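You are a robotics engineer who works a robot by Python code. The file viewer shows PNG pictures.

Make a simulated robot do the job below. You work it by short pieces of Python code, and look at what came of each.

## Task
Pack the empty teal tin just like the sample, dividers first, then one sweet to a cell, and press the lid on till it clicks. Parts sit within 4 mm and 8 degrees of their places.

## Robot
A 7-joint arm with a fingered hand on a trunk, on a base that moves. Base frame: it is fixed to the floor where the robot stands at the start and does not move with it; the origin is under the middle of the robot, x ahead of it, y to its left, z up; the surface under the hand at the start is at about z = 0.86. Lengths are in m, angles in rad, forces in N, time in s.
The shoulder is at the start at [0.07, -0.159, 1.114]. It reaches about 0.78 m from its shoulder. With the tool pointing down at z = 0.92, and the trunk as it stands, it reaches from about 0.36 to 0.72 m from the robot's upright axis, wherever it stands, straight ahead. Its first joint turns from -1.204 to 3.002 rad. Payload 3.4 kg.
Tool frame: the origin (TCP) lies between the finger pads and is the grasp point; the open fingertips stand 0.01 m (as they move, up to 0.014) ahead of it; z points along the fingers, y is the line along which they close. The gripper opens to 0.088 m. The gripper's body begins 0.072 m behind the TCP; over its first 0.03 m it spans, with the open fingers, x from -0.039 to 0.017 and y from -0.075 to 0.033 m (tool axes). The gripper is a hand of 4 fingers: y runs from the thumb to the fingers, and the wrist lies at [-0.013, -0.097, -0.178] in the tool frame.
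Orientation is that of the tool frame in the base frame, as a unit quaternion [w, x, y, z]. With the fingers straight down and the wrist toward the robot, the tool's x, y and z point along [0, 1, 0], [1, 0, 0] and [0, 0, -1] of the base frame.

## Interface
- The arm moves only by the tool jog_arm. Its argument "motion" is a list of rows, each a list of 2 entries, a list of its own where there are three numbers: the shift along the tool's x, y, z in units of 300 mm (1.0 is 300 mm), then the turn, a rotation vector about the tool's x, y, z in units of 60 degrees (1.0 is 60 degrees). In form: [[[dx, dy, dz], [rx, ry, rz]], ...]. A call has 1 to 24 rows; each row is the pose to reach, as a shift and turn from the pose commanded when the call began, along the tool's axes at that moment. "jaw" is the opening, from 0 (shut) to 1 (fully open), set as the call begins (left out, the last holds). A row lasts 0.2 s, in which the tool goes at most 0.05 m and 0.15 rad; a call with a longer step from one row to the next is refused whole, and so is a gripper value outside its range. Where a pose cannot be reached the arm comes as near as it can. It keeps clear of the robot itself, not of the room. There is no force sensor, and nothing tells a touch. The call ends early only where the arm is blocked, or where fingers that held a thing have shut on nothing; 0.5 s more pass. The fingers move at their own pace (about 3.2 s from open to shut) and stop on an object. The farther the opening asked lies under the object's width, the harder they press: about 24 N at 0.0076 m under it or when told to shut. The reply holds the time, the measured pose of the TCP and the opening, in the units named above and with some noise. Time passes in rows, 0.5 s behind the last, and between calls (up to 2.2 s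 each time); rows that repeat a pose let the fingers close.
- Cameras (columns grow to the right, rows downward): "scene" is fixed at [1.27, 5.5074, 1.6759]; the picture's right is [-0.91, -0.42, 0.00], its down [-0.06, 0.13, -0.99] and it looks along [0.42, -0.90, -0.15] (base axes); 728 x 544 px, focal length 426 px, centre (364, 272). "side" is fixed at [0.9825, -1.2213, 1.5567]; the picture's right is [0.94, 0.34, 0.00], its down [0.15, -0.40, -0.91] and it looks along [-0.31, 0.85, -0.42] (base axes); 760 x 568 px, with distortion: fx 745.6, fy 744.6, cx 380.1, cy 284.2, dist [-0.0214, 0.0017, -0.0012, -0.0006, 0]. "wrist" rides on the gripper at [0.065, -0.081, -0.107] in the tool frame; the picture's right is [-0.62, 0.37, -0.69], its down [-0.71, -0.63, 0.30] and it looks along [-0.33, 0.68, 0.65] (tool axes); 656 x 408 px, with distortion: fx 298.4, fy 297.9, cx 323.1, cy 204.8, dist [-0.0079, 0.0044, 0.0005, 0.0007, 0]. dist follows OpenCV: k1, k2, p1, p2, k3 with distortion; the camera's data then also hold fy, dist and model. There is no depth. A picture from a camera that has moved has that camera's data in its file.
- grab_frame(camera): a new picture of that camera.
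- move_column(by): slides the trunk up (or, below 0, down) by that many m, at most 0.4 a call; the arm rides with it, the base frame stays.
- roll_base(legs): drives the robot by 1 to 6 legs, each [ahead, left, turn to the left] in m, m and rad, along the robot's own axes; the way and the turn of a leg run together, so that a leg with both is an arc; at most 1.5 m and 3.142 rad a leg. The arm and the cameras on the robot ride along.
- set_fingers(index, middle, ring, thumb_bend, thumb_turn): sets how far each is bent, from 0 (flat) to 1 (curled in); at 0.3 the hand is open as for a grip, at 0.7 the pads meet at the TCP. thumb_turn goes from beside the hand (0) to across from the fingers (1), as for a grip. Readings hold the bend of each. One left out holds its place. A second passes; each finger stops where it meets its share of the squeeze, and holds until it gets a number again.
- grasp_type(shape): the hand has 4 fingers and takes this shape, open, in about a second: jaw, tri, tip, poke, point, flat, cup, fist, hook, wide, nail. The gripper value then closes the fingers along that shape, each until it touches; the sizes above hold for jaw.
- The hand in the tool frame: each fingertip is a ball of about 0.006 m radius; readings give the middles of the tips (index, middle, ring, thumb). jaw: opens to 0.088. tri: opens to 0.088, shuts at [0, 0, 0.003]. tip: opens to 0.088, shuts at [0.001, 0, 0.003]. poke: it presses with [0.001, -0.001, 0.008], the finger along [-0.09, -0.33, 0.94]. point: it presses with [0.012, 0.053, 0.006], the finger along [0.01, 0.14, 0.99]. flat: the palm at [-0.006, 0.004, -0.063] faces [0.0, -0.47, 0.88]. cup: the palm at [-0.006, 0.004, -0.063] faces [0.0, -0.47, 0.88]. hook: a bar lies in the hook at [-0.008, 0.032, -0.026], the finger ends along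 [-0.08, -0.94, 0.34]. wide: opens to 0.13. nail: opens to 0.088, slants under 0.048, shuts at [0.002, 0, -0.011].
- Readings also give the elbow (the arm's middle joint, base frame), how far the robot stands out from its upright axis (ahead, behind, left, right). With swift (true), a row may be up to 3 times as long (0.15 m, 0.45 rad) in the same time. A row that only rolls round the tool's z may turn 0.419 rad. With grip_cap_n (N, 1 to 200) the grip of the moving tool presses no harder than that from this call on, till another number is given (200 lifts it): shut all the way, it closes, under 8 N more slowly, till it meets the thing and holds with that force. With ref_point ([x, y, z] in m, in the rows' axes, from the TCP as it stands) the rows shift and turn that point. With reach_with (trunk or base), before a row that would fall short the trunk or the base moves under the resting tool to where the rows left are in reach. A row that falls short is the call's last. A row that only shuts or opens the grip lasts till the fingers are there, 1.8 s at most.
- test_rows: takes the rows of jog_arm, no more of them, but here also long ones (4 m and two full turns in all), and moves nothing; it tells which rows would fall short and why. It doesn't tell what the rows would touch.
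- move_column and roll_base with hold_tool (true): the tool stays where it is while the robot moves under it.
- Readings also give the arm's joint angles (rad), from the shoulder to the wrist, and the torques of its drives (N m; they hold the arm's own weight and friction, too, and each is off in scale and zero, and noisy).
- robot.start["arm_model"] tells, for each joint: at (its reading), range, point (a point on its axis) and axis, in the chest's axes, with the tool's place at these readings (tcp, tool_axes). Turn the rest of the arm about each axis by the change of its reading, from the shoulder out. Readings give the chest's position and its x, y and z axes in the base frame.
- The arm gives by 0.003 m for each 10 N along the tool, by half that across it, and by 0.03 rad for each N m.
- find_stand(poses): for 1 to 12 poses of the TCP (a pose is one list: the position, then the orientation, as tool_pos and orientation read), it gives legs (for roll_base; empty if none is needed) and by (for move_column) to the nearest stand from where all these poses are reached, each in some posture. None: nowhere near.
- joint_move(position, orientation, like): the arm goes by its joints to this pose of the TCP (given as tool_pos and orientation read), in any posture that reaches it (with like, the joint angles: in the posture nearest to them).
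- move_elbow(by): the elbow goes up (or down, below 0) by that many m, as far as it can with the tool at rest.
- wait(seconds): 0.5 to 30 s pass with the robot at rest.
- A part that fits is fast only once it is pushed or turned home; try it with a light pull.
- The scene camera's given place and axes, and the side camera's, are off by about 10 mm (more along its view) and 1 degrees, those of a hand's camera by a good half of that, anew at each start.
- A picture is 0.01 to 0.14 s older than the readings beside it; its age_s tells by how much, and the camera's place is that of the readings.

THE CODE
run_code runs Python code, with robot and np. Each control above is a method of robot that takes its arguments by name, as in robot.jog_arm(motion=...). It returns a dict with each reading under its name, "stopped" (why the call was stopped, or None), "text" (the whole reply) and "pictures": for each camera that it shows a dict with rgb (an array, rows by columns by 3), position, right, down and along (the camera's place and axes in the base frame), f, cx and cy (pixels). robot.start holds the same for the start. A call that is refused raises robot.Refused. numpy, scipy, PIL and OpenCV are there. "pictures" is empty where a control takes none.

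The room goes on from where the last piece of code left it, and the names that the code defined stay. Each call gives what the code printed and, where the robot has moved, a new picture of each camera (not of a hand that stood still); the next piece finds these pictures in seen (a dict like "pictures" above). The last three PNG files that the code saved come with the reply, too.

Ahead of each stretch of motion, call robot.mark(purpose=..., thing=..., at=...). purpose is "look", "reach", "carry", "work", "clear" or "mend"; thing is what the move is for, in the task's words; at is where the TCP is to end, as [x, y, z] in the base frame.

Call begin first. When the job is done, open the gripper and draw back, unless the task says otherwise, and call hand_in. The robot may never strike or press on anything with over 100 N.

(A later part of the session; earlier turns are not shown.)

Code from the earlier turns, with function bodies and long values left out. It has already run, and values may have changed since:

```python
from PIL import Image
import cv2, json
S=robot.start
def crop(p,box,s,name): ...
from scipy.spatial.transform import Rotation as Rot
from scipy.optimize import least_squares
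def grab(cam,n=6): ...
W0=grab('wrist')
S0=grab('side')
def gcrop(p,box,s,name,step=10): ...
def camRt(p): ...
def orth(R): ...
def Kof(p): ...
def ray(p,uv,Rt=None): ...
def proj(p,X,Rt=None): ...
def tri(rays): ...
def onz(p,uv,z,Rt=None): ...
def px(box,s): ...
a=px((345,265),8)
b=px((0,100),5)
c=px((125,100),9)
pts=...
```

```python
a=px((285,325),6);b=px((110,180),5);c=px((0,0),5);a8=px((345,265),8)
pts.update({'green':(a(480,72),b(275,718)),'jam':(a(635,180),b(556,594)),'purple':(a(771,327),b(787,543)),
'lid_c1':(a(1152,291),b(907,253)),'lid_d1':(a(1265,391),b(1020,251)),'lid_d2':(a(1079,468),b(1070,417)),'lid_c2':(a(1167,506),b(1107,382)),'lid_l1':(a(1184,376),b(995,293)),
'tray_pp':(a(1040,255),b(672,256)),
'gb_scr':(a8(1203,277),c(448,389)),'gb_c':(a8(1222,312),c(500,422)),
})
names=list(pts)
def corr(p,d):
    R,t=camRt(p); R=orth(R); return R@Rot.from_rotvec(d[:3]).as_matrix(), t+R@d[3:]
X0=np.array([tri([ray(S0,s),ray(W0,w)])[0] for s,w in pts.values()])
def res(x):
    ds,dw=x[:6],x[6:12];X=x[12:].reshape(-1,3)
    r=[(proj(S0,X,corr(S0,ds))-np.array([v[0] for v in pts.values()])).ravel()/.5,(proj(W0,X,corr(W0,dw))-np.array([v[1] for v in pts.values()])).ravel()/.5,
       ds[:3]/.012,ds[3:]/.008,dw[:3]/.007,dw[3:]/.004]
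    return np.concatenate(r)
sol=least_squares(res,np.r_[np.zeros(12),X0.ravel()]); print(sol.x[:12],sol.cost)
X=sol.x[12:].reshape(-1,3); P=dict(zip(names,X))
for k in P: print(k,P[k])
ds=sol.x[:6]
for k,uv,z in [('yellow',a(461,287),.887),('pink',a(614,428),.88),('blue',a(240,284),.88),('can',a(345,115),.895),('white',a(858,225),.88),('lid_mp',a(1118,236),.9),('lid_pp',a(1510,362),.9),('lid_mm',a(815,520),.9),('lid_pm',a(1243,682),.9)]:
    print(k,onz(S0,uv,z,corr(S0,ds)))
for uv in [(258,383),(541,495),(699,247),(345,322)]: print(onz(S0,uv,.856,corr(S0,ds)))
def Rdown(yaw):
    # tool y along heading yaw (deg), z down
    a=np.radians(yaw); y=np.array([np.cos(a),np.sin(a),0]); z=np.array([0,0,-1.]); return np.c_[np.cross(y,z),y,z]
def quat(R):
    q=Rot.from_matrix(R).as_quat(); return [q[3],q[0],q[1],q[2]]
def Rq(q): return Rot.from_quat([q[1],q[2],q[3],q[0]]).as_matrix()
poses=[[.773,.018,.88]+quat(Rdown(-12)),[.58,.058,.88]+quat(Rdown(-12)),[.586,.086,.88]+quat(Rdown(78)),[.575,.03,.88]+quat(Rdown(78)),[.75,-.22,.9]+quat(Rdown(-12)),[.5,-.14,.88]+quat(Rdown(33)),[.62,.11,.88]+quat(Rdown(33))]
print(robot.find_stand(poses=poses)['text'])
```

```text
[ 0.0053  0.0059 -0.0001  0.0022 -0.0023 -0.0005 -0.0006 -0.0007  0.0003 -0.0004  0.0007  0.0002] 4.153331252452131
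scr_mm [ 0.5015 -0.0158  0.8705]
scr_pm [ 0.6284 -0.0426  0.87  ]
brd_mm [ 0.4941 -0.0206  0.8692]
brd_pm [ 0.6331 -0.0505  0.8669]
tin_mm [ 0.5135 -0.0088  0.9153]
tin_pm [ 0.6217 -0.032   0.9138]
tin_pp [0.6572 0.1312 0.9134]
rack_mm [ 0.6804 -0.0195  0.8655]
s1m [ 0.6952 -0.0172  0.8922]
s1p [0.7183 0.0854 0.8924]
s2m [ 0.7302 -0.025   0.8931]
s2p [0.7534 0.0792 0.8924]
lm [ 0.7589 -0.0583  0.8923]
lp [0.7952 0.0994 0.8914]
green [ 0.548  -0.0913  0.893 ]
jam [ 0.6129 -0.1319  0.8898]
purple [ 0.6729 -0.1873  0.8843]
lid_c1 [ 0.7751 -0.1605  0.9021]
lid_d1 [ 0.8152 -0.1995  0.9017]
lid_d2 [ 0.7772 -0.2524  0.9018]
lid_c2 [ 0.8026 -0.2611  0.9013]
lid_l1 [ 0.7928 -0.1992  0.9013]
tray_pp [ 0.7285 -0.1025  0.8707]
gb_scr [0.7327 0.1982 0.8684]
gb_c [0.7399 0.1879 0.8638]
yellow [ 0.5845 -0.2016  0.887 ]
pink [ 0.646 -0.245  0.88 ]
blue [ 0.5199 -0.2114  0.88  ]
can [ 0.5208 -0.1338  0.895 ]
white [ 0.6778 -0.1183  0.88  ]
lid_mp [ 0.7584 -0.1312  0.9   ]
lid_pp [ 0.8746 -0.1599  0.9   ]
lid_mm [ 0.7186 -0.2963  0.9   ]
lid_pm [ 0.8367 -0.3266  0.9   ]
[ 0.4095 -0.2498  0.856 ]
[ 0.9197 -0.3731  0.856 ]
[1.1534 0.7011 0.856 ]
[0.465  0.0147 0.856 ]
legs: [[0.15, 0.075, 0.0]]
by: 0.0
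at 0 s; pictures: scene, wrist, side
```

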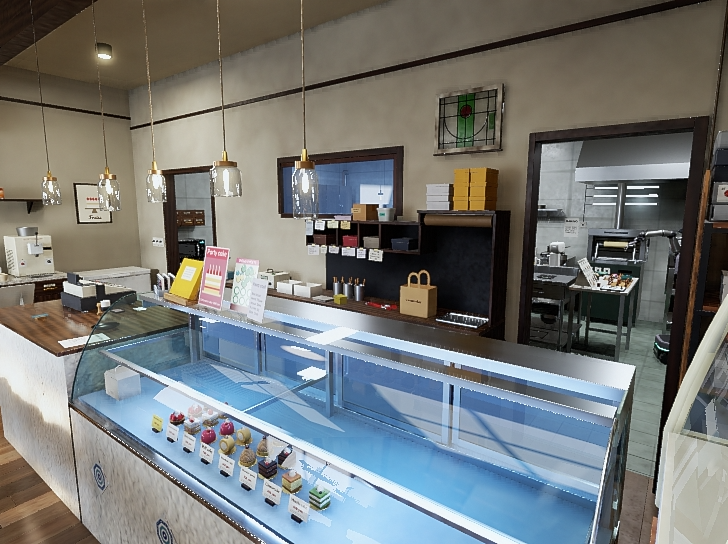

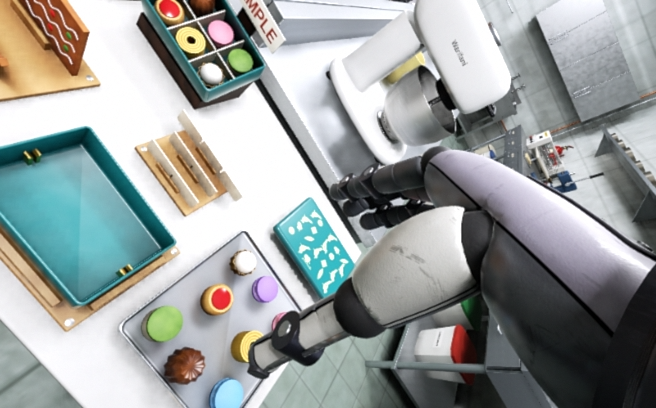

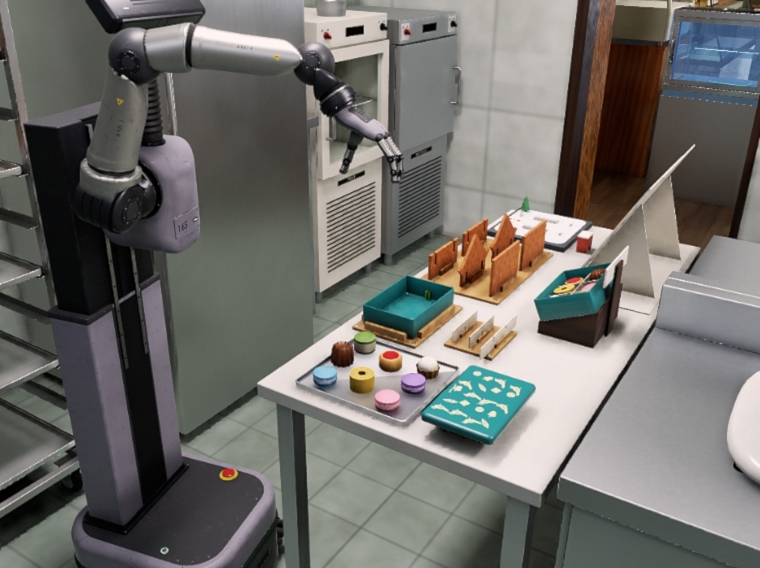

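```python
AM=S['arm_model']; q0=np.array(AM['at']); QR=np.array(AM['range']); AP=np.array(AM['point']); AX=np.array(AM['axis']); AX/=np.linalg.norm(AX,axis=1)[:,None]
def rod(a,t):
    K=np.array([[0,-a[2],a[1]],[a[2],0,-a[0]],[-a[1],a[0],0]]); return np.eye(3)+np.sin(t)*K+(1-np.cos(t))*K@K
def fk(q):
    R=np.eye(3);t=np.zeros(3);js=[]
    for i in range(7):
        js.append(R@AP[i]+t)
        Ri=rod(AX[i],q[i]-q0[i]); t=R@(AP[i]-Ri@AP[i])+t; R=R@Ri
    return R@np.array(AM['tcp'])+t, R@orth(np.array(AM['tool_axes']).T), js
def ik(p,R,qi,base=(0,0,0),cz=1.115):
    Rb=Rot.from_euler('z',base[2]).as_matrix(); pl=Rb.T@(np.array(p)-[base[0],base[1],cz]); Rl=Rb.T@R
    mid=QR.mean(1);hw=(QR[:,1]-QR[:,0])/2
    def f(q):
        a,b,_=fk(q); return np.r_[(a-pl)*100,Rot.from_matrix(b@Rl.T).as_rotvec()*20,.1*((q-mid)/hw)**3,.02*(q-qi)]
    s=least_squares(f,np.clip(qi,QR[:,0]+.01,QR[:,1]-.01),bounds=(QR[:,0],QR[:,1]),max_nfev=60)
    return s.x,np.linalg.norm(s.fun[:3])/100,np.linalg.norm(s.fun[3:6])/20
tests=[('long',[.777,.02,.885],-13),('tin',[.585,.06,.885],-13),('sh+',[.591,.088,.885],77),('sh-',[.579,.034,.885],77),('sh+r',[.591,.088,.885],-103),('lid',[.797,-.228,.89],-13),('can',[.52,-.134,.885],32),('can-',[.52,-.134,.885],-58),('cell',[.62,.11,.885],32),('cell-',[.62,.11,.885],-58),('cell2',[.55,.01,.885],32)]
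for base,cz in [((.1,.1,0),1.115),((.12,.15,-.0),1.115),((.12,.1,0),1.2),((.15,.075,0),1.115)]:
    print(base,cz)
    for n,p,y in tests:
        q,e1,e2=ik(p,Rdown(y),np.array([1.8,.5,.3,1.4,-.36,-.84,.42]),base,cz)
        print('  ',n,np.round(q,2),round(e1,4),round(e2,3),'elbow',np.round(fk(q)[2][3]+[base[0],base[1],cz],2))
for uv in [(228,474),(272,500),(205,565),(75,520),(280,555)]:
    print([onz(S0,uv,z) for z in (.2,.25,.3)])
```

```text
(0.1, 0.1, 0) 1.115
   long [ 1.95  0.11  0.52  1.08 -1.34 -0.63  1.2 ] 0.0 0.0 elbow [ 0.44 -0.07  1.19]
   tin [ 2.14  0.4   0.77  2.05 -2.04 -1.03  2.01] 0.0 0.0 elbow [ 0.4  -0.15  1.24]
   sh+ [ 1.91  0.65  0.95  1.71 -0.89 -0.58 -0.72] 0.0 0.0 elbow [ 0.4  -0.21  1.18]
   sh- [ 1.95  0.82  0.91  1.79 -0.87 -0.63 -0.83] 0.0 0.0 elbow [ 0.37 -0.25  1.18]
   sh+r [ 2.03 -0.18  0.63  1.25 -0.9  -1.53  2.75] 0.0 0.0 elbow [0.42 0.01 1.22]
   lid [ 1.83  0.47  0.43  0.71 -0.71 -0.55  0.21] 0.0 0.0 elbow [ 0.42 -0.17  1.15]
   can [ 1.9   1.59  1.06  2.19 -1.73 -0.78  0.07] 0.0 0.0 elbow [ 0.19 -0.34  1.11]
   can- [ 2.41  0.74  0.39  2.27 -1.95 -1.25  2.41] 0.0 0.0 elbow [ 0.33 -0.24  1.26]
   cell [ 2.04  0.46  0.82  1.83 -1.93 -0.52  1.08] 0.0 0.0 elbow [ 0.41 -0.16  1.22]
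   cell- [ 2.01 -0.03  0.83  1.48 -1.48 -1.37  2.36] 0.0 0.0 elbow [ 0.43 -0.03  1.22]
   cell2 [ 2.07  0.98  0.81  2.2  -2.08 -0.65  0.91] 0.0 0.0 elbow [ 0.33 -0.28  1.18]
(0.12, 0.15, -0.0) 1.115
   long [ 2.02  0.26  0.51  1.27 -1.49 -0.58  1.28] 0.0 0.0 elbow [ 0.45 -0.07  1.21]
   tin [ 2.26  0.51  0.62  2.19 -2.13 -0.95  2.05] 0.0 0.0 elbow [ 0.4  -0.13  1.26]
   sh+ [ 1.96  0.82  0.9   1.82 -0.9  -0.61 -0.8 ] 0.0 0.0 elbow [ 0.39 -0.2   1.18]
   sh- [ 1.94  1.02  0.94  1.86 -0.95 -0.73 -0.88] 0.0 0.0 elbow [ 0.35 -0.23  1.16]
   sh+r [ 2.17 -0.11  0.52  1.5  -0.86 -1.37  2.75] 0.0 0.0 elbow [0.43 0.04 1.25]
   lid [ 1.86  0.56  0.39  0.74 -0.61 -0.53  0.05] 0.0 0.0 elbow [ 0.43 -0.15  1.16]
   can [ 1.9   1.76  1.09  2.16 -1.59 -0.84 -0.19] 0.0 0.0 elbow [ 0.17 -0.29  1.09]
   can- [ 2.58  0.92  0.18  2.33 -2.07 -1.23  2.3 ] 0.0 0.0 elbow [ 0.3  -0.23  1.25]
   cell [ 2.09  0.65  0.77  1.97 -1.99 -0.52  1.03] 0.0 0.0 elbow [ 0.4  -0.16  1.21]
   cell- [ 2.12  0.09  0.74  1.71 -1.5  -1.28  2.43] 0.0 0.0 elbow [ 0.44 -0.01  1.24]
   cell2 [ 1.95  1.28  0.96  2.27 -2.01 -0.74  0.61] 0.0 0.0 elbow [ 0.29 -0.27  1.14]
(0.12, 0.1, 0) 1.2
   long [ 1.79  0.11  0.51  1.11 -1.63 -0.55  1.49] 0.0 0.0 elbow [ 0.47 -0.07  1.24]
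   tin [ 1.98  0.27  0.64  2.02 -2.28 -0.99  2.3 ] 0.0 0.0 elbow [ 0.45 -0.12  1.29]
   sh+ [ 1.76  0.61  0.87  1.71 -0.95 -0.39 -0.76] 0.0 0.0 elbow [ 0.43 -0.2   1.23]
   sh- [ 1.77  0.79  0.85  1.78 -0.94 -0.44 -0.89] 0.0 0.0 elbow [ 0.4  -0.24  1.22]
   sh+r [ 1.83 -0.18  0.63  1.25 -1.03 -1.43  2.88] 0.0 0.0 elbow [0.46 0.01 1.25]
   lid [ 1.71  0.45  0.33  0.78 -0.65 -0.34  0.24] 0.0 0.0 elbow [ 0.45 -0.17  1.21]
   can [ 2.37  0.58 -0.25  2.16 -1.13  0.43 -0.03] 0.0 0.0 elbow [ 0.37 -0.22  1.35]
   can- [ 2.15  0.63  0.32  2.24 -2.18 -1.16  2.7 ] 0.0 0.0 elbow [ 0.4  -0.22  1.3 ]
   cell [ 2.06  0.13  0.44  1.83  0.37  0.31 -0.97] 0.0 0.0 elbow [ 0.45 -0.08  1.31]
   cell- [ 1.79 -0.03  0.83  1.47 -1.68 -1.36  2.51] 0.0 0.0 elbow [ 0.47 -0.03  1.24]
   cell2 [ 2.2   0.36  0.21  2.18 -0.18  0.44 -0.64] 0.0 0.0 elbow [ 0.42 -0.15  1.33]
(0.15, 0.075, 0) 1.115
   long [ 2.08  0.12  0.52  1.39 -1.56 -0.64  1.53] 0.0 0.0 elbow [ 0.48 -0.1   1.23]
   tin [ 2.17  0.32  0.81  2.19 -2.04 -1.11  2.19] 0.0 0.0 elbow [ 0.46 -0.15  1.25]
   sh+ [ 1.97  0.65  0.91  1.93 -1.1  -0.47 -0.43] 0.0 0.0 elbow [ 0.44 -0.23  1.19]
   sh- [ 1.97  0.87  0.92  2.01 -1.13 -0.56 -0.54] 0.0 0.0 elbow [ 0.41 -0.28  1.18]
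   sh+r [ 2.12 -0.21  0.69  1.43 -0.84 -1.48  2.89] 0.0 0.0 elbow [ 0.46 -0.01  1.24]
   lid [ 2.12  0.44  0.14  1.22 -0.83 -0.31  0.53] 0.0 0.0 elbow [ 0.45 -0.2   1.22]
   can [ 2.97  0.9  -0.34  2.41 -2.18 -0.14  0.88] 0.0 0.0 elbow [ 0.27 -0.31  1.27]
   can- [ 2.44  0.7   0.4   2.46 -1.95 -1.3   2.59] 0.0 0.0 elbow [ 0.38 -0.25  1.27]
   cell [ 2.01  0.48  0.92  2.01 -2.11 -0.68  1.3 ] 0.0 0.0 elbow [ 0.46 -0.19  1.21]
   cell- [ 2.05 -0.06  0.89  1.62 -1.46 -1.42  2.52] 0.0 0.0 elbow [ 0.47 -0.04  1.23]
   cell2 [ 2.04  1.    0.86  2.39 -2.25 -0.78  1.12] 0.0 0.0 elbow [ 0.38 -0.31  1.18]
[array([0.0175, 0.1804, 0.2   ]), array([0.053 , 0.1288, 0.25  ]), array([0.0886, 0.0771, 0.3   ])]
[array([0.1816, 0.1284, 0.2   ]), array([0.2112, 0.0787, 0.25  ]), array([0.2407, 0.0289, 0.3   ])]
[array([ 0.1378, -0.1298,  0.2   ]), array([ 0.169, -0.17 ,  0.25 ]), array([ 0.2001, -0.2102,  0.3   ])]
[array([-0.2572, -0.1156,  0.2   ]), array([-0.2116, -0.1564,  0.25  ]), array([-0.1659, -0.1971,  0.3   ])]
[array([ 0.2907, -0.039 ,  0.2   ]), array([ 0.3162, -0.0826,  0.25  ]), array([ 0.3417, -0.1262,  0.3   ])]
at 0 s; pictures: none, as the robot has not moved
```

```python
robot.mark(purpose='reach',thing='long divider',at=[0.666,0.033,1.193])
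r=robot.roll_base(legs=[[0.12,0.09,0.0]])
print(r['text'])
W1=grab('wrist');S1=grab('side'); W1['read']=r; W0['read']=S
for W in (W0,W1):
    Rt_=Rq(W['read']['orientation']); Rc,tc=camRt(W)
    print(Rt_.T@(tc-W['read']['tool_pos']),(Rt_.T@Rc).T.ravel())
gcrop(W1,(0,130,300,408),5,'a.png')
gcrop(W1,(0,0,300,200),5,'b.png')
```

```text
t: 1.8
tool_pos: [0.6681, 0.0318, 1.1921]
orientation: [-0.002, 0.709, 0.706, 0.0]
gripper_width: 0.0877
shape: jaw
bend: [0.3, 0.3, 0.3, 0.3, 0.97]
fingertips: [[0.0048, 0.0497, 0.0022], [-0.0088, 0.0498, 0.0031], [-0.0227, 0.0502, -0.0003], [0.0001, -0.0501, 0.0008]]
joint angles: [2.88, 0.026, 0.319, 1.449, -0.358, -0.846, 0.424]
joint torques: [9.02, 0.71, 0.36, -6.27, -0.06, 0.39, -0.01]
elbow: [0.2901, -0.0674, 1.3797]
trunk travel left (down, up): [-0.737, 0.103]
robot x, y, heading: [0.1219, 0.0872, -0.003]
stands out: [0.611, 0.248, 0.26, 0.259]
chest position: [0.1231, 0.0889, 1.1134]
chest axes: [[1.0, -0.0025, -0.0012], [0.0025, 1.0, 0.0002], [0.0012, -0.0002, 1.0]]
[ 0.0649 -0.0813 -0.1079] [-0.6208  0.3674 -0.6926 -0.7137 -0.6304  0.3052 -0.3245  0.6838  0.6535]
[ 0.0644 -0.0818 -0.1079] [-0.6187  0.3691 -0.6936 -0.7156 -0.6289  0.3038 -0.3242  0.6843  0.6533]
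at 2 s; pictures: scene, wrist, side, a.png, b.png
```

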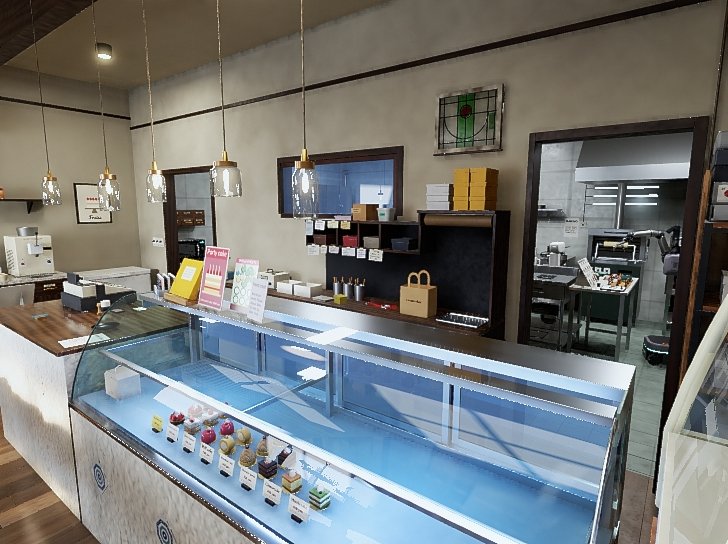

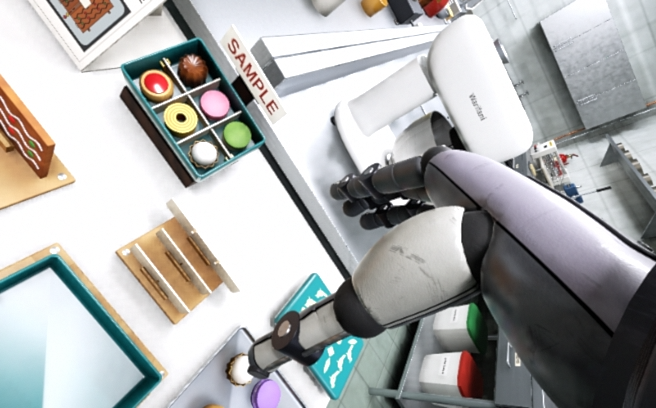

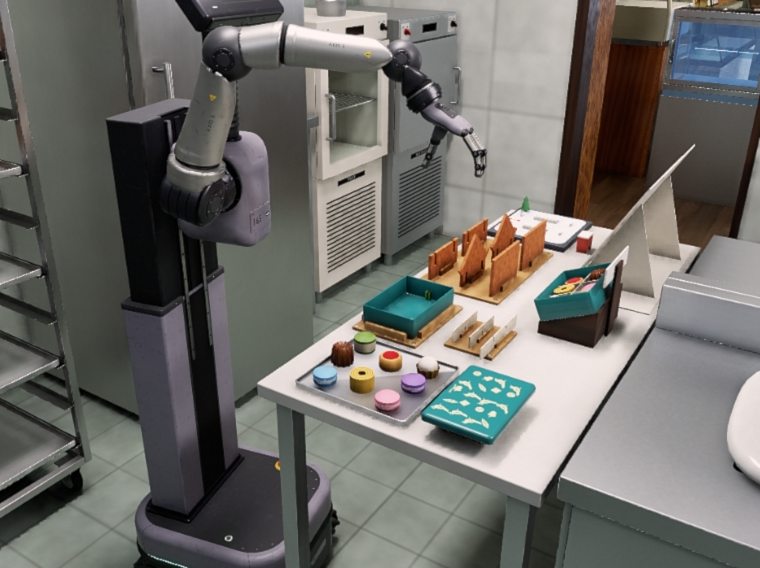

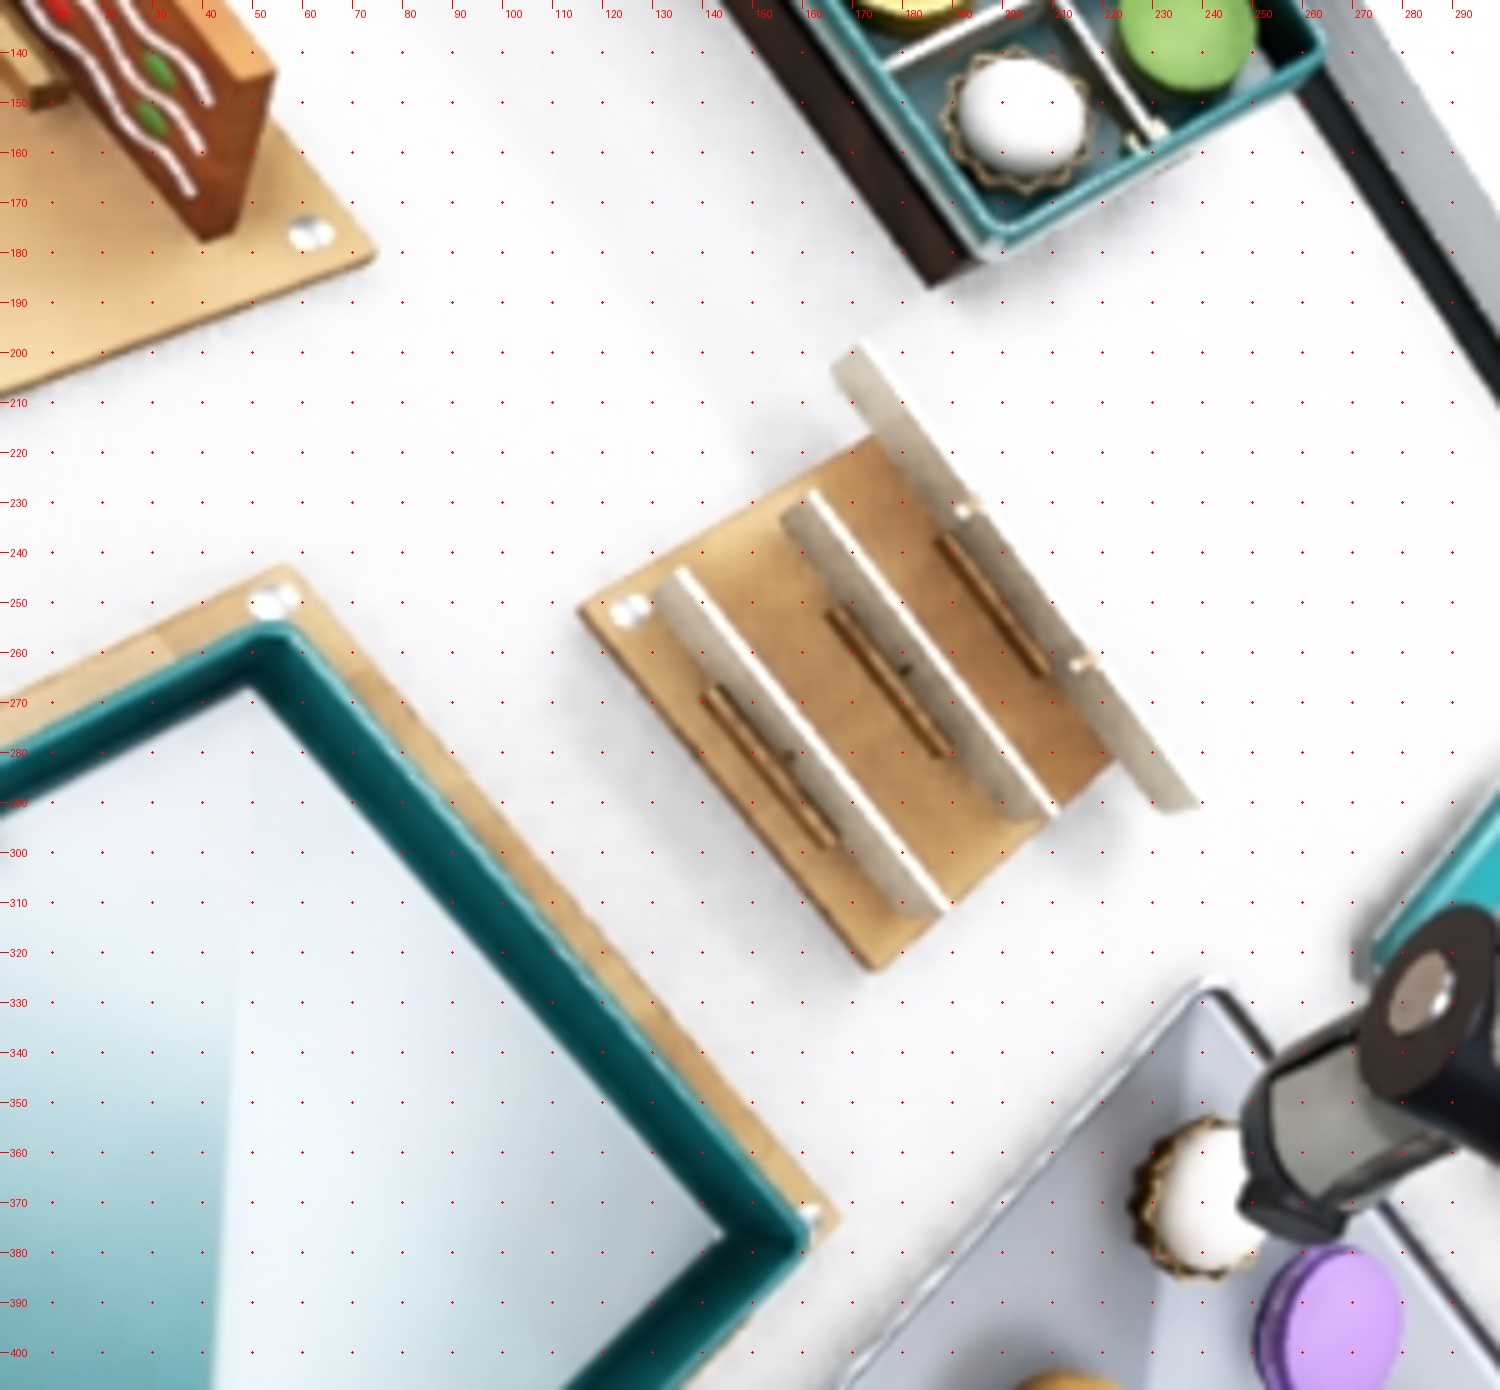

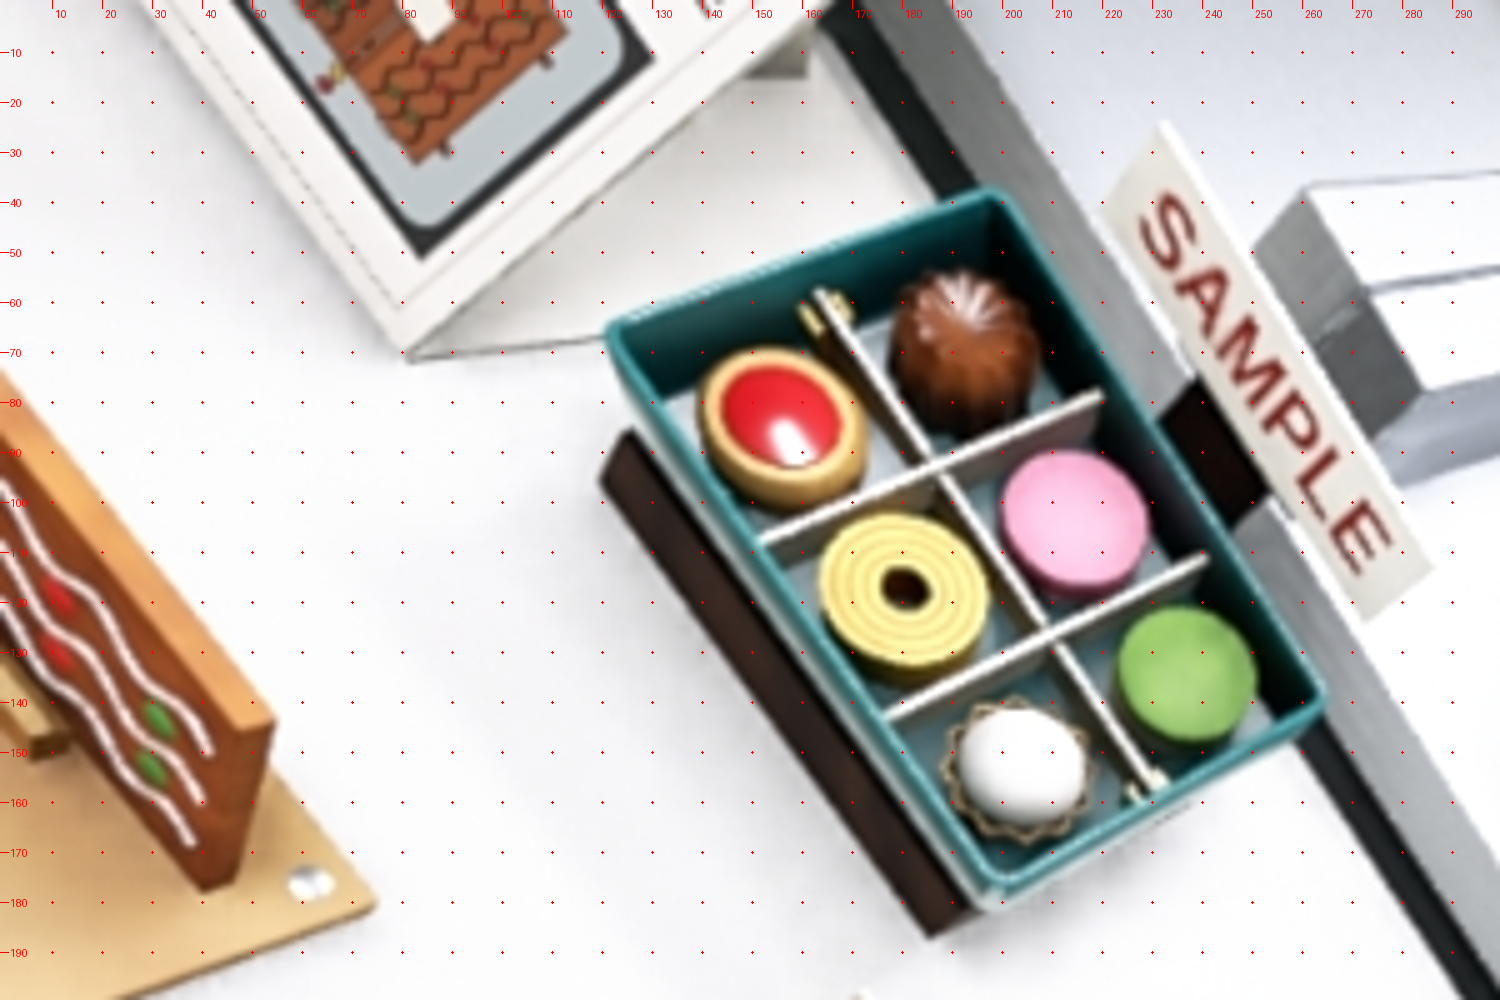

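```python
from scipy.spatial.transform import Slerp
LOG=[]
def note_read(r):
    if 'wrist' in r.get('pictures',{}):
        p=r['pictures']['wrist']; Rt_=Rq(r['orientation']); Rc,tc=camRt(p)
        LOG.append((Rt_.T@(tc-r['tool_pos']),Rt_.T@orth(Rc)))
note_read(S)
def cam_in_tool():
    return orth(np.mean([l[1] for l in LOG],0)),np.mean([l[0] for l in LOG],0)
def tool_of(p):
    Rct,tct=cam_in_tool(); Rc,tc=camRt(p); R=orth(Rc)@Rct.T; return R,tc-R@tct
CMD={'R':tool_of(W1)[0],'p':tool_of(W1)[1]}
print(CMD)
def rows_of(poses):
    R0,p0=CMD['R'],CMD['p']
    return [[(R0.T@(p-p0)/.3).tolist(),(Rot.from_matrix(R0.T@R).as_rotvec()/np.radians(60)).tolist()] for p,R in poses]
def plan(wps,step=.04,rstep=.13):
    poses=[];p0,R0=CMD['p'],CMD['R']
    for w in wps:
        p=np.array(w[0],float);R=w[1] if w[1] is not None else R0; st=w[2] if len(w)>2 else step
        ang=np.linalg.norm(Rot.from_matrix(R0.T@R).as_rotvec())
        n=max(1,int(np.ceil(np.linalg.norm(p-p0)/st-1e-9)),int(np.ceil(ang/rstep)))
        sl=Slerp([0,1],Rot.from_matrix([R0,R]))
        for i in range(1,n+1): poses.append((p0+(p-p0)*i/n,sl(i/n).as_matrix()))
        p0,R0=p,R
    return poses
def show(r):
    print('t',r['t'],'stopped',r['stopped'],'pos',r['tool_pos'],'err mm',np.round((np.array(r['tool_pos'])-CMD['p'])*1000,1),'rot err deg',np.round(np.degrees(Rot.from_matrix(Rq(r['orientation'])@CMD['R'].T).as_rotvec()),2),'w',r['gripper_width'])
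    print('  q',r['joint angles'],'tau',r['joint torques'],'chest',r['chest position']); print('  tips',r['fingertips'],'bend',r['bend'])
def run(poses,**kw):
    global last
    assert len(poses)<=24,len(poses)
    r=robot.jog_arm(motion=rows_of(poses),**kw)
    CMD['p'],CMD['R']=poses[-1]; note_read(r); show(r); last=r
    if r['stopped']: print(r['text'])
    return r
def go(wps,step=.04,rstep=.13,**kw): return run(plan(wps,step,rstep),**kw)
def test(wps): 
    r=robot.test_rows(motion=rows_of([(np.array(w[0],float),w[1]) for w in wps])); print(r['text'])
test([([.765,.022,1.0],Rdown(-13)),([.777,.02,.88],Rdown(-13)),([.777,.02,.96],Rdown(-13)),([.585,.06,.96],Rdown(-13)),([.585,.06,.88],Rdown(-13))])
robot.mark(purpose='reach',thing='long divider',at=[0.777,0.02,0.885])
r=robot.grasp_type(shape='tri'); show(r)
r=go([([.755,.023,1.02],Rdown(-13))],jaw=0.3)
W2=grab('wrist');S2=grab('side');W2['read']=r
print(r['pictures'].keys(),LOG[-1][0])
gcrop(W2,(0,60,340,408),4,'a.png')
gcrop(W2,(200,130,440,380),5,'b.png')
gcrop(S2,(440,170,580,290),8,'c.png')
```

```text
{'R': array([[ 0.002 ,  1.    , -0.0032],
       [ 1.    , -0.002 ,  0.0011],
       [ 0.001 , -0.0032, -1.    ]]), 'p': array([0.6677, 0.0313, 1.1922])}
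every row is in reach
fingertips at the last pose, as now bent (base frame): [[0.634, 0.054, 0.879], [0.631, 0.04, 0.878], [0.628, 0.026, 0.881], [0.536, 0.071, 0.879]]
t 2.7 stopped None pos [0.6659, 0.0302, 1.193] err mm [-1.8 -1.1  0.8] rot err deg [ 0.1  -0.18 -0.13] w 0.0862
  q [2.88, 0.026, 0.319, 1.45, -0.358, -0.845, 0.424] tau [9.03, 0.92, 0.52, -6.18, -0.06, 0.37, 0.02] chest [0.1212, 0.0883, 1.1137]
  tips [[0.0067, 0.0492, 0.0023], [-0.0069, 0.0497, 0.003], [-0.0206, -0.0054, -0.0409], [0.0001, -0.0501, 0.0008]] bend [0.31, 0.3, 0.91, 0.3, 0.97]
t 4.3 stopped None pos [0.7532, 0.0194, 1.0228] err mm [-1.8 -3.6  2.8] rot err deg [ 0.32 -0.04  0.09] w 0.0251
  q [2.463, -0.192, 0.098, 1.354, -0.349, -0.52, 0.7] tau [12.25, 1.41, -0.75, -6.39, -0.06, 0.48, 0.01] chest [0.1214, 0.0883, 1.1137]
  tips [[0.007, 0.0187, 0.0044], [-0.0069, 0.0187, 0.003], [-0.0202, -0.0057, -0.0456], [0.0004, -0.0192, 0.0034]] bend [0.58, 0.58, 0.95, 0.59, 1.0]
dict_keys([]) [ 0.0649 -0.0813 -0.1079]
at 4 s; pictures: scene, wrist, side, a.png, b.png, c.png
```

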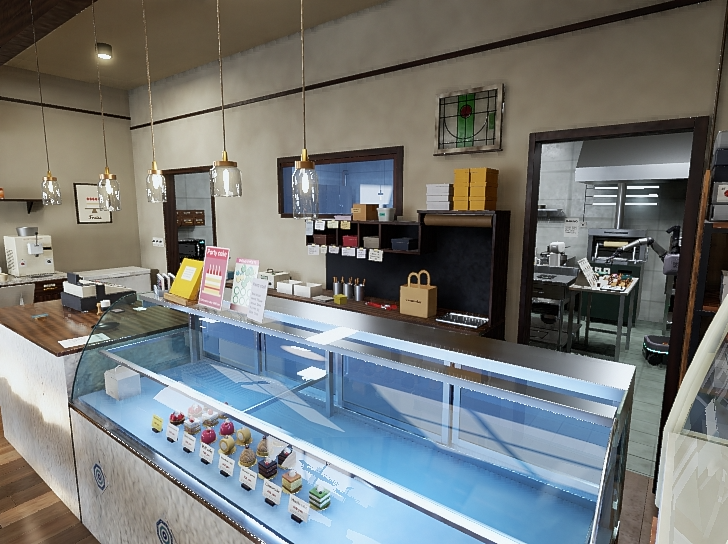

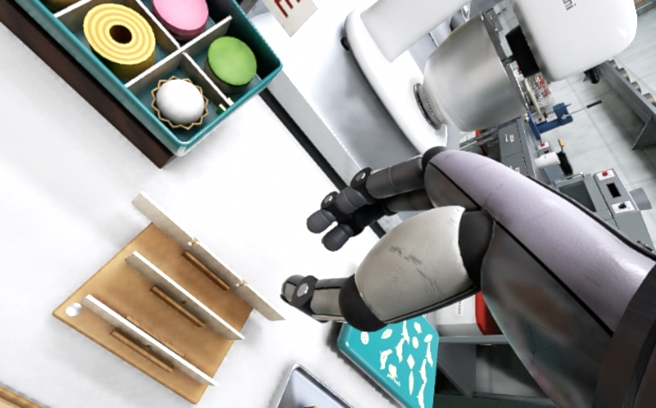

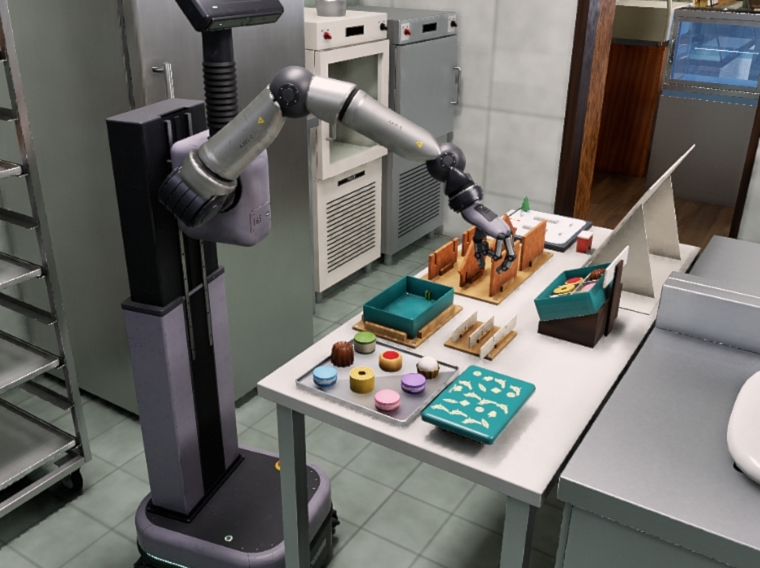

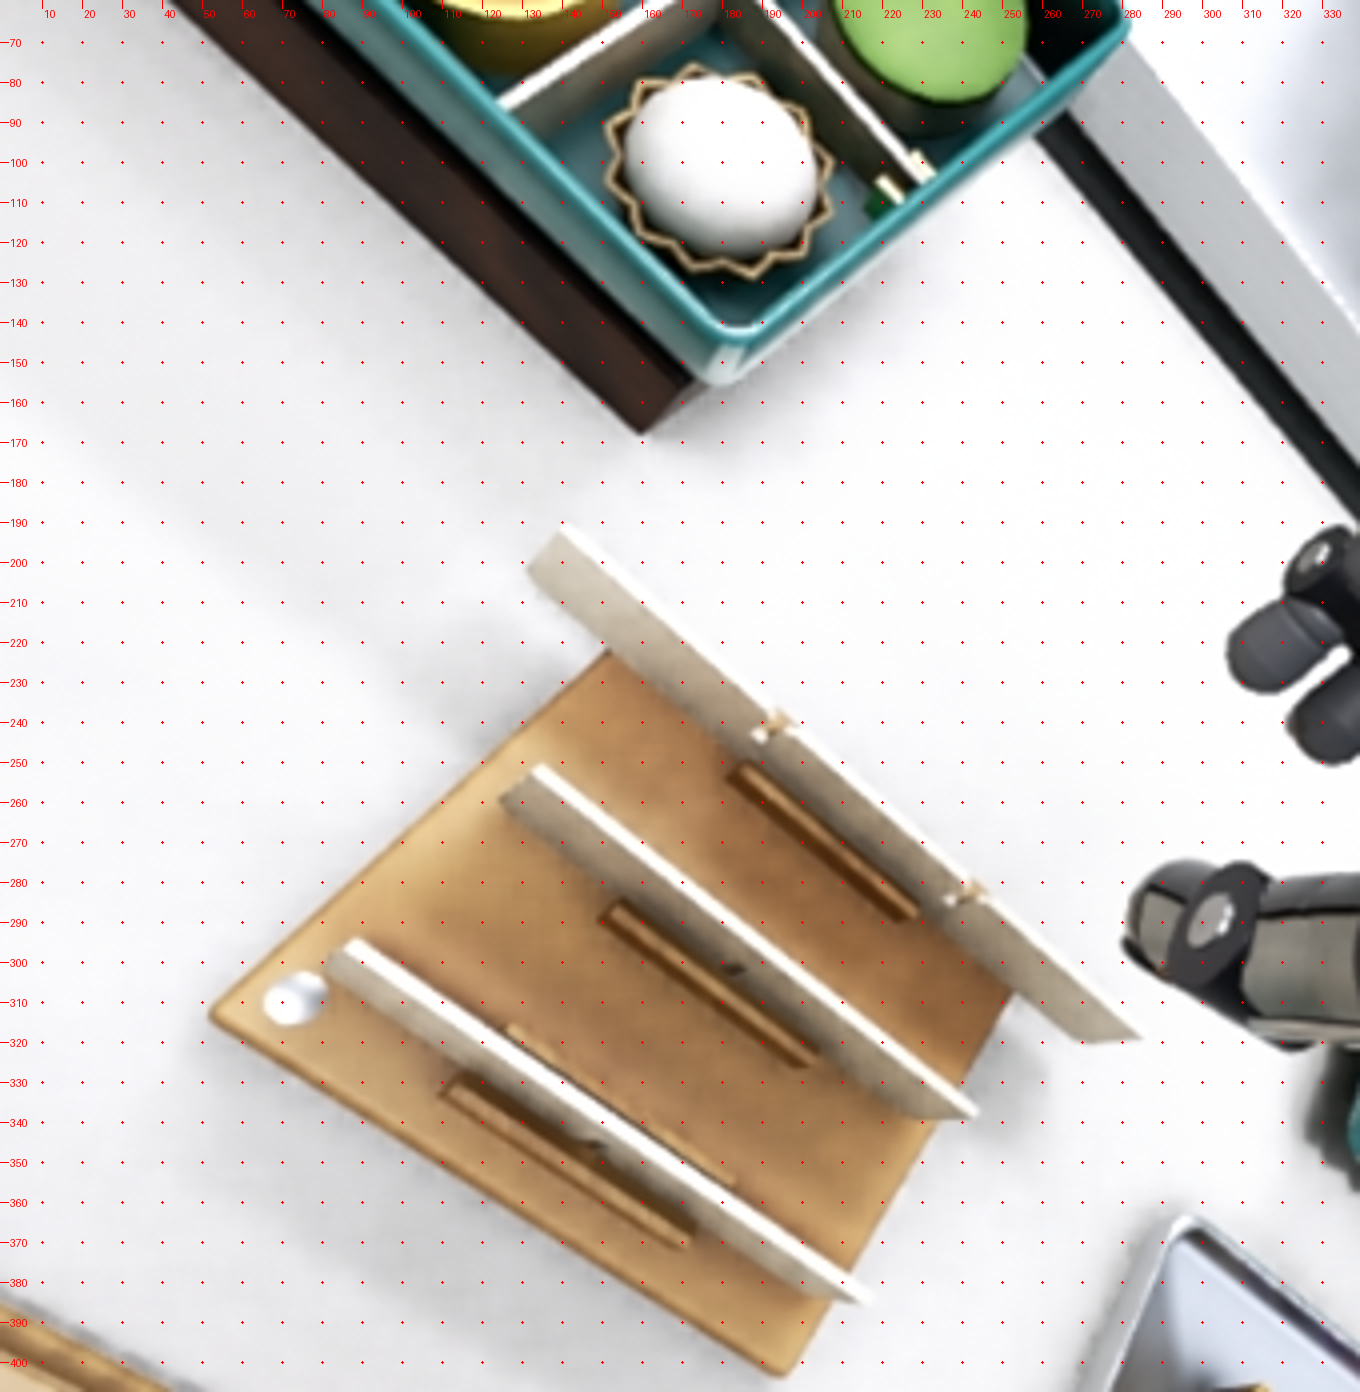

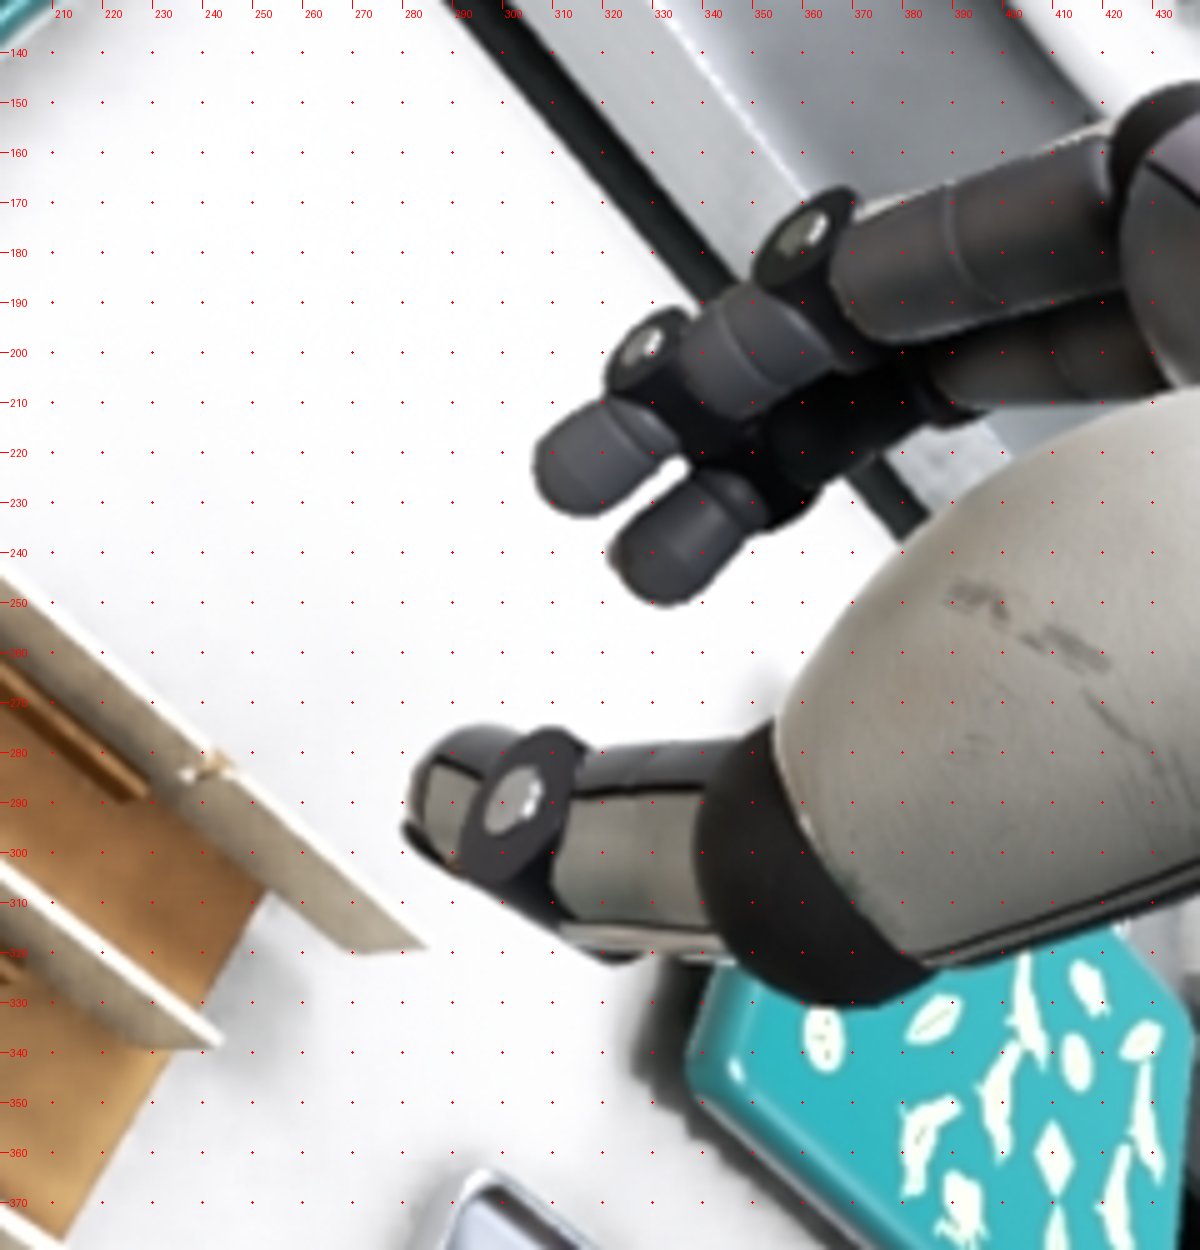

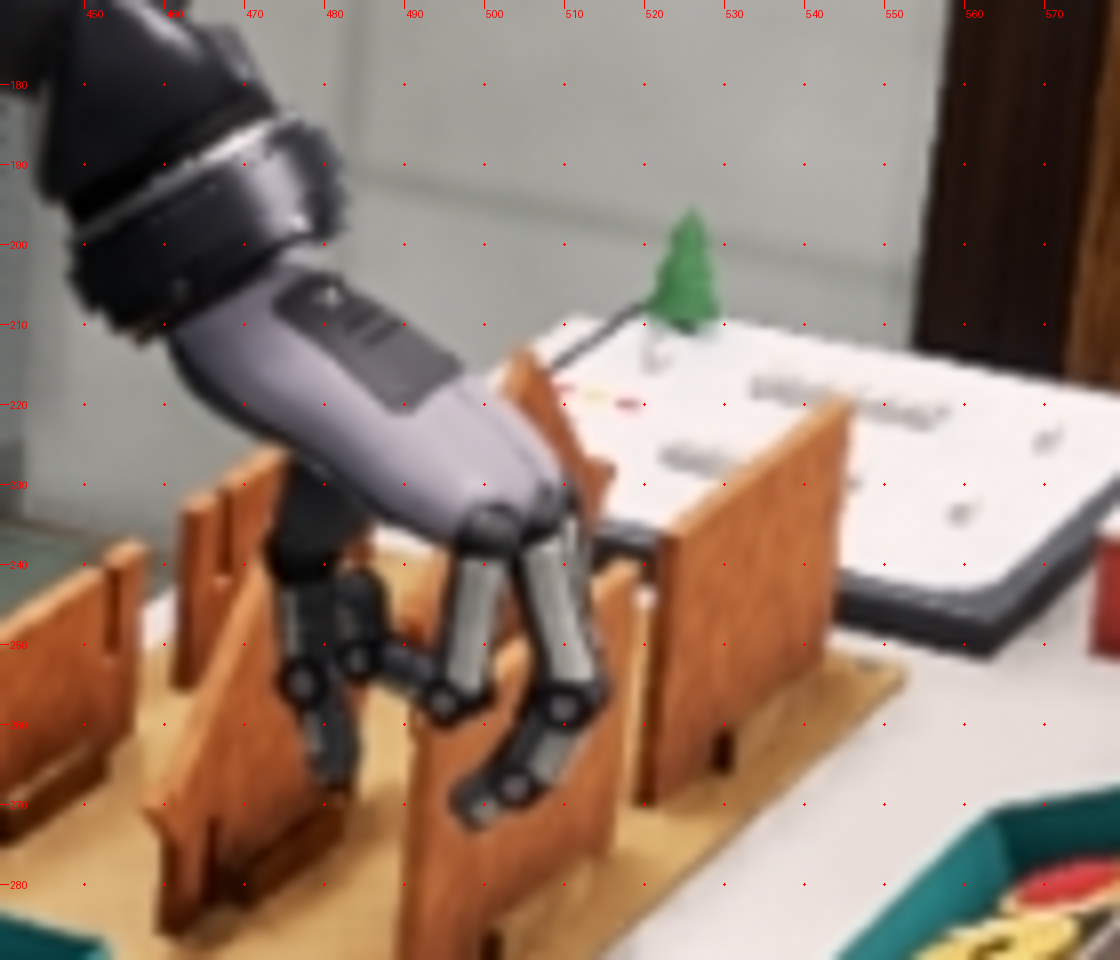

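```python
for q in W2['all']+[seen['wrist']]: print(q['position'],q['along'],q['age_s'])
W2b=grab('wrist')
for q in W2b['all']: print(q['position'],q['along'],q['age_s'])
print(tool_of(W2b))
def shift(a,b,box):
    A=cv2.cvtColor(a['rgb'],cv2.COLOR_RGB2GRAY)[box[1]:box[3],box[0]:box[2]].astype(np.float32);B=cv2.cvtColor(b['rgb'],cv2.COLOR_RGB2GRAY)[box[1]:box[3],box[0]:box[2]].astype(np.float32)
    w=np.eye(2,3,dtype=np.float32); cc,w=cv2.findTransformECC(A,B,w,cv2.MOTION_TRANSLATION); return w[:,2]
print([shift(W2b,q,(40,180,280,400)) for q in W2['all']])
for q in W1['all']: print(q['position'],q['along'],q['age_s'],shift(W1,q,(100,180,260,340)))
```

```text
[0.6879 0.0989 1.1313] [ 0.597  -0.4644 -0.6542] 0.021
[0.6879 0.0989 1.1313] [ 0.597  -0.4644 -0.6542] 0.021
[0.6879 0.0989 1.1313] [ 0.597  -0.4644 -0.6542] 0.021
[0.6879 0.0989 1.1313] [ 0.597  -0.4644 -0.6542] 0.021
[0.6879 0.0989 1.1313] [ 0.597  -0.4644 -0.6542] 0.021
[0.6879 0.0989 1.1313] [ 0.597  -0.4644 -0.6542] 0.021
[0.6879 0.0989 1.1313] [ 0.597  -0.4644 -0.6542] 0.021
[0.6879 0.0989 1.1313] [ 0.597  -0.4644 -0.6542] 0.021
[0.6879 0.0989 1.1313] [ 0.597  -0.4644 -0.6542] 0.021
[0.6879 0.0989 1.1313] [ 0.597  -0.4644 -0.6542] 0.021
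[0.6879 0.0989 1.1313] [ 0.597  -0.4644 -0.6542] 0.021
[0.6879 0.0989 1.1313] [ 0.597  -0.4644 -0.6542] 0.021
[0.6879 0.0989 1.1313] [ 0.597  -0.4644 -0.6542] 0.021
(array([[ 0.2201,  0.9755,  0.0021],
       [ 0.9755, -0.2201,  0.0041],
       [ 0.0045,  0.0012, -1.    ]]), array([0.7532, 0.0181, 1.0232]))
[array([0.0072, 0.0241], dtype=float32), array([-0.0029, -0.0023], dtype=float32), array([-0.025 , -0.0154], dtype=float32), array([0.0101, 0.0053], dtype=float32), array([0.0051, 0.0229], dtype=float32), array([0.006 , 0.0202], dtype=float32)]
[0.5869 0.0962 1.3004] [ 0.6811 -0.3252 -0.6561] 0.05 [-0.0107 -0.0017]
[0.5869 0.0962 1.3004] [ 0.6811 -0.3252 -0.6561] 0.05 [-0.0043  0.0009]
[0.5869 0.0962 1.3004] [ 0.6811 -0.3252 -0.6561] 0.05 [ 0.0003 -0.0065]
[0.5869 0.0962 1.3004] [ 0.6811 -0.3252 -0.6561] 0.05 [-0.0263 -0.0106]
[0.5869 0.0962 1.3004] [ 0.6811 -0.3252 -0.6561] 0.05 [ 0.008  -0.0117]
[0.5869 0.0962 1.3004] [ 0.6811 -0.3252 -0.6561] 0.05 [0.0038 0.0047]
at 4 s; pictures: none, as the robot has not moved
```

```python
LOG=[]
def logv(W):
    r=W['read']; Rt_=Rq(r['orientation']); Rc,tc=camRt(W); LOG.append((Rt_.T@(tc-r['tool_pos']),Rt_.T@orth(Rc)))
for W in (W0,W1,W2): logv(W)
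print([l[0] for l in LOG])
RCT=orth(np.array([[-0.6208,0.3674,-0.6926],[-0.7137,-0.6304,0.3052],[-0.3245,0.6838,0.6535]]).T); TCT=np.array([.065,-.0813,-.1075])
def cam_in_tool(): return RCT,TCT
print(proj(W2,np.array(W2['read']['fingertips']),(RCT,TCT)))
print(proj(W0,np.array(W0['read']['fingertips']),(RCT,TCT)))
gcrop(W2,(270,185,370,315),10,'a.png')
gcrop(W0,(315,165,395,245),12,'b.png')
```

```text
[array([ 0.0649, -0.0813, -0.1079]), array([ 0.0644, -0.0818, -0.1079]), array([ 0.0635, -0.0815, -0.1081])]
[[314.2409 228.0426]
 [331.9091 244.7878]
 [417.2163 284.4642]
 [292.6294 294.2115]]
[[338.8085 194.6912]
 [350.9942 210.8639]
 [368.2446 224.429 ]
 [261.9489 361.7259]]
at 4 s; pictures: a.png, b.png
```

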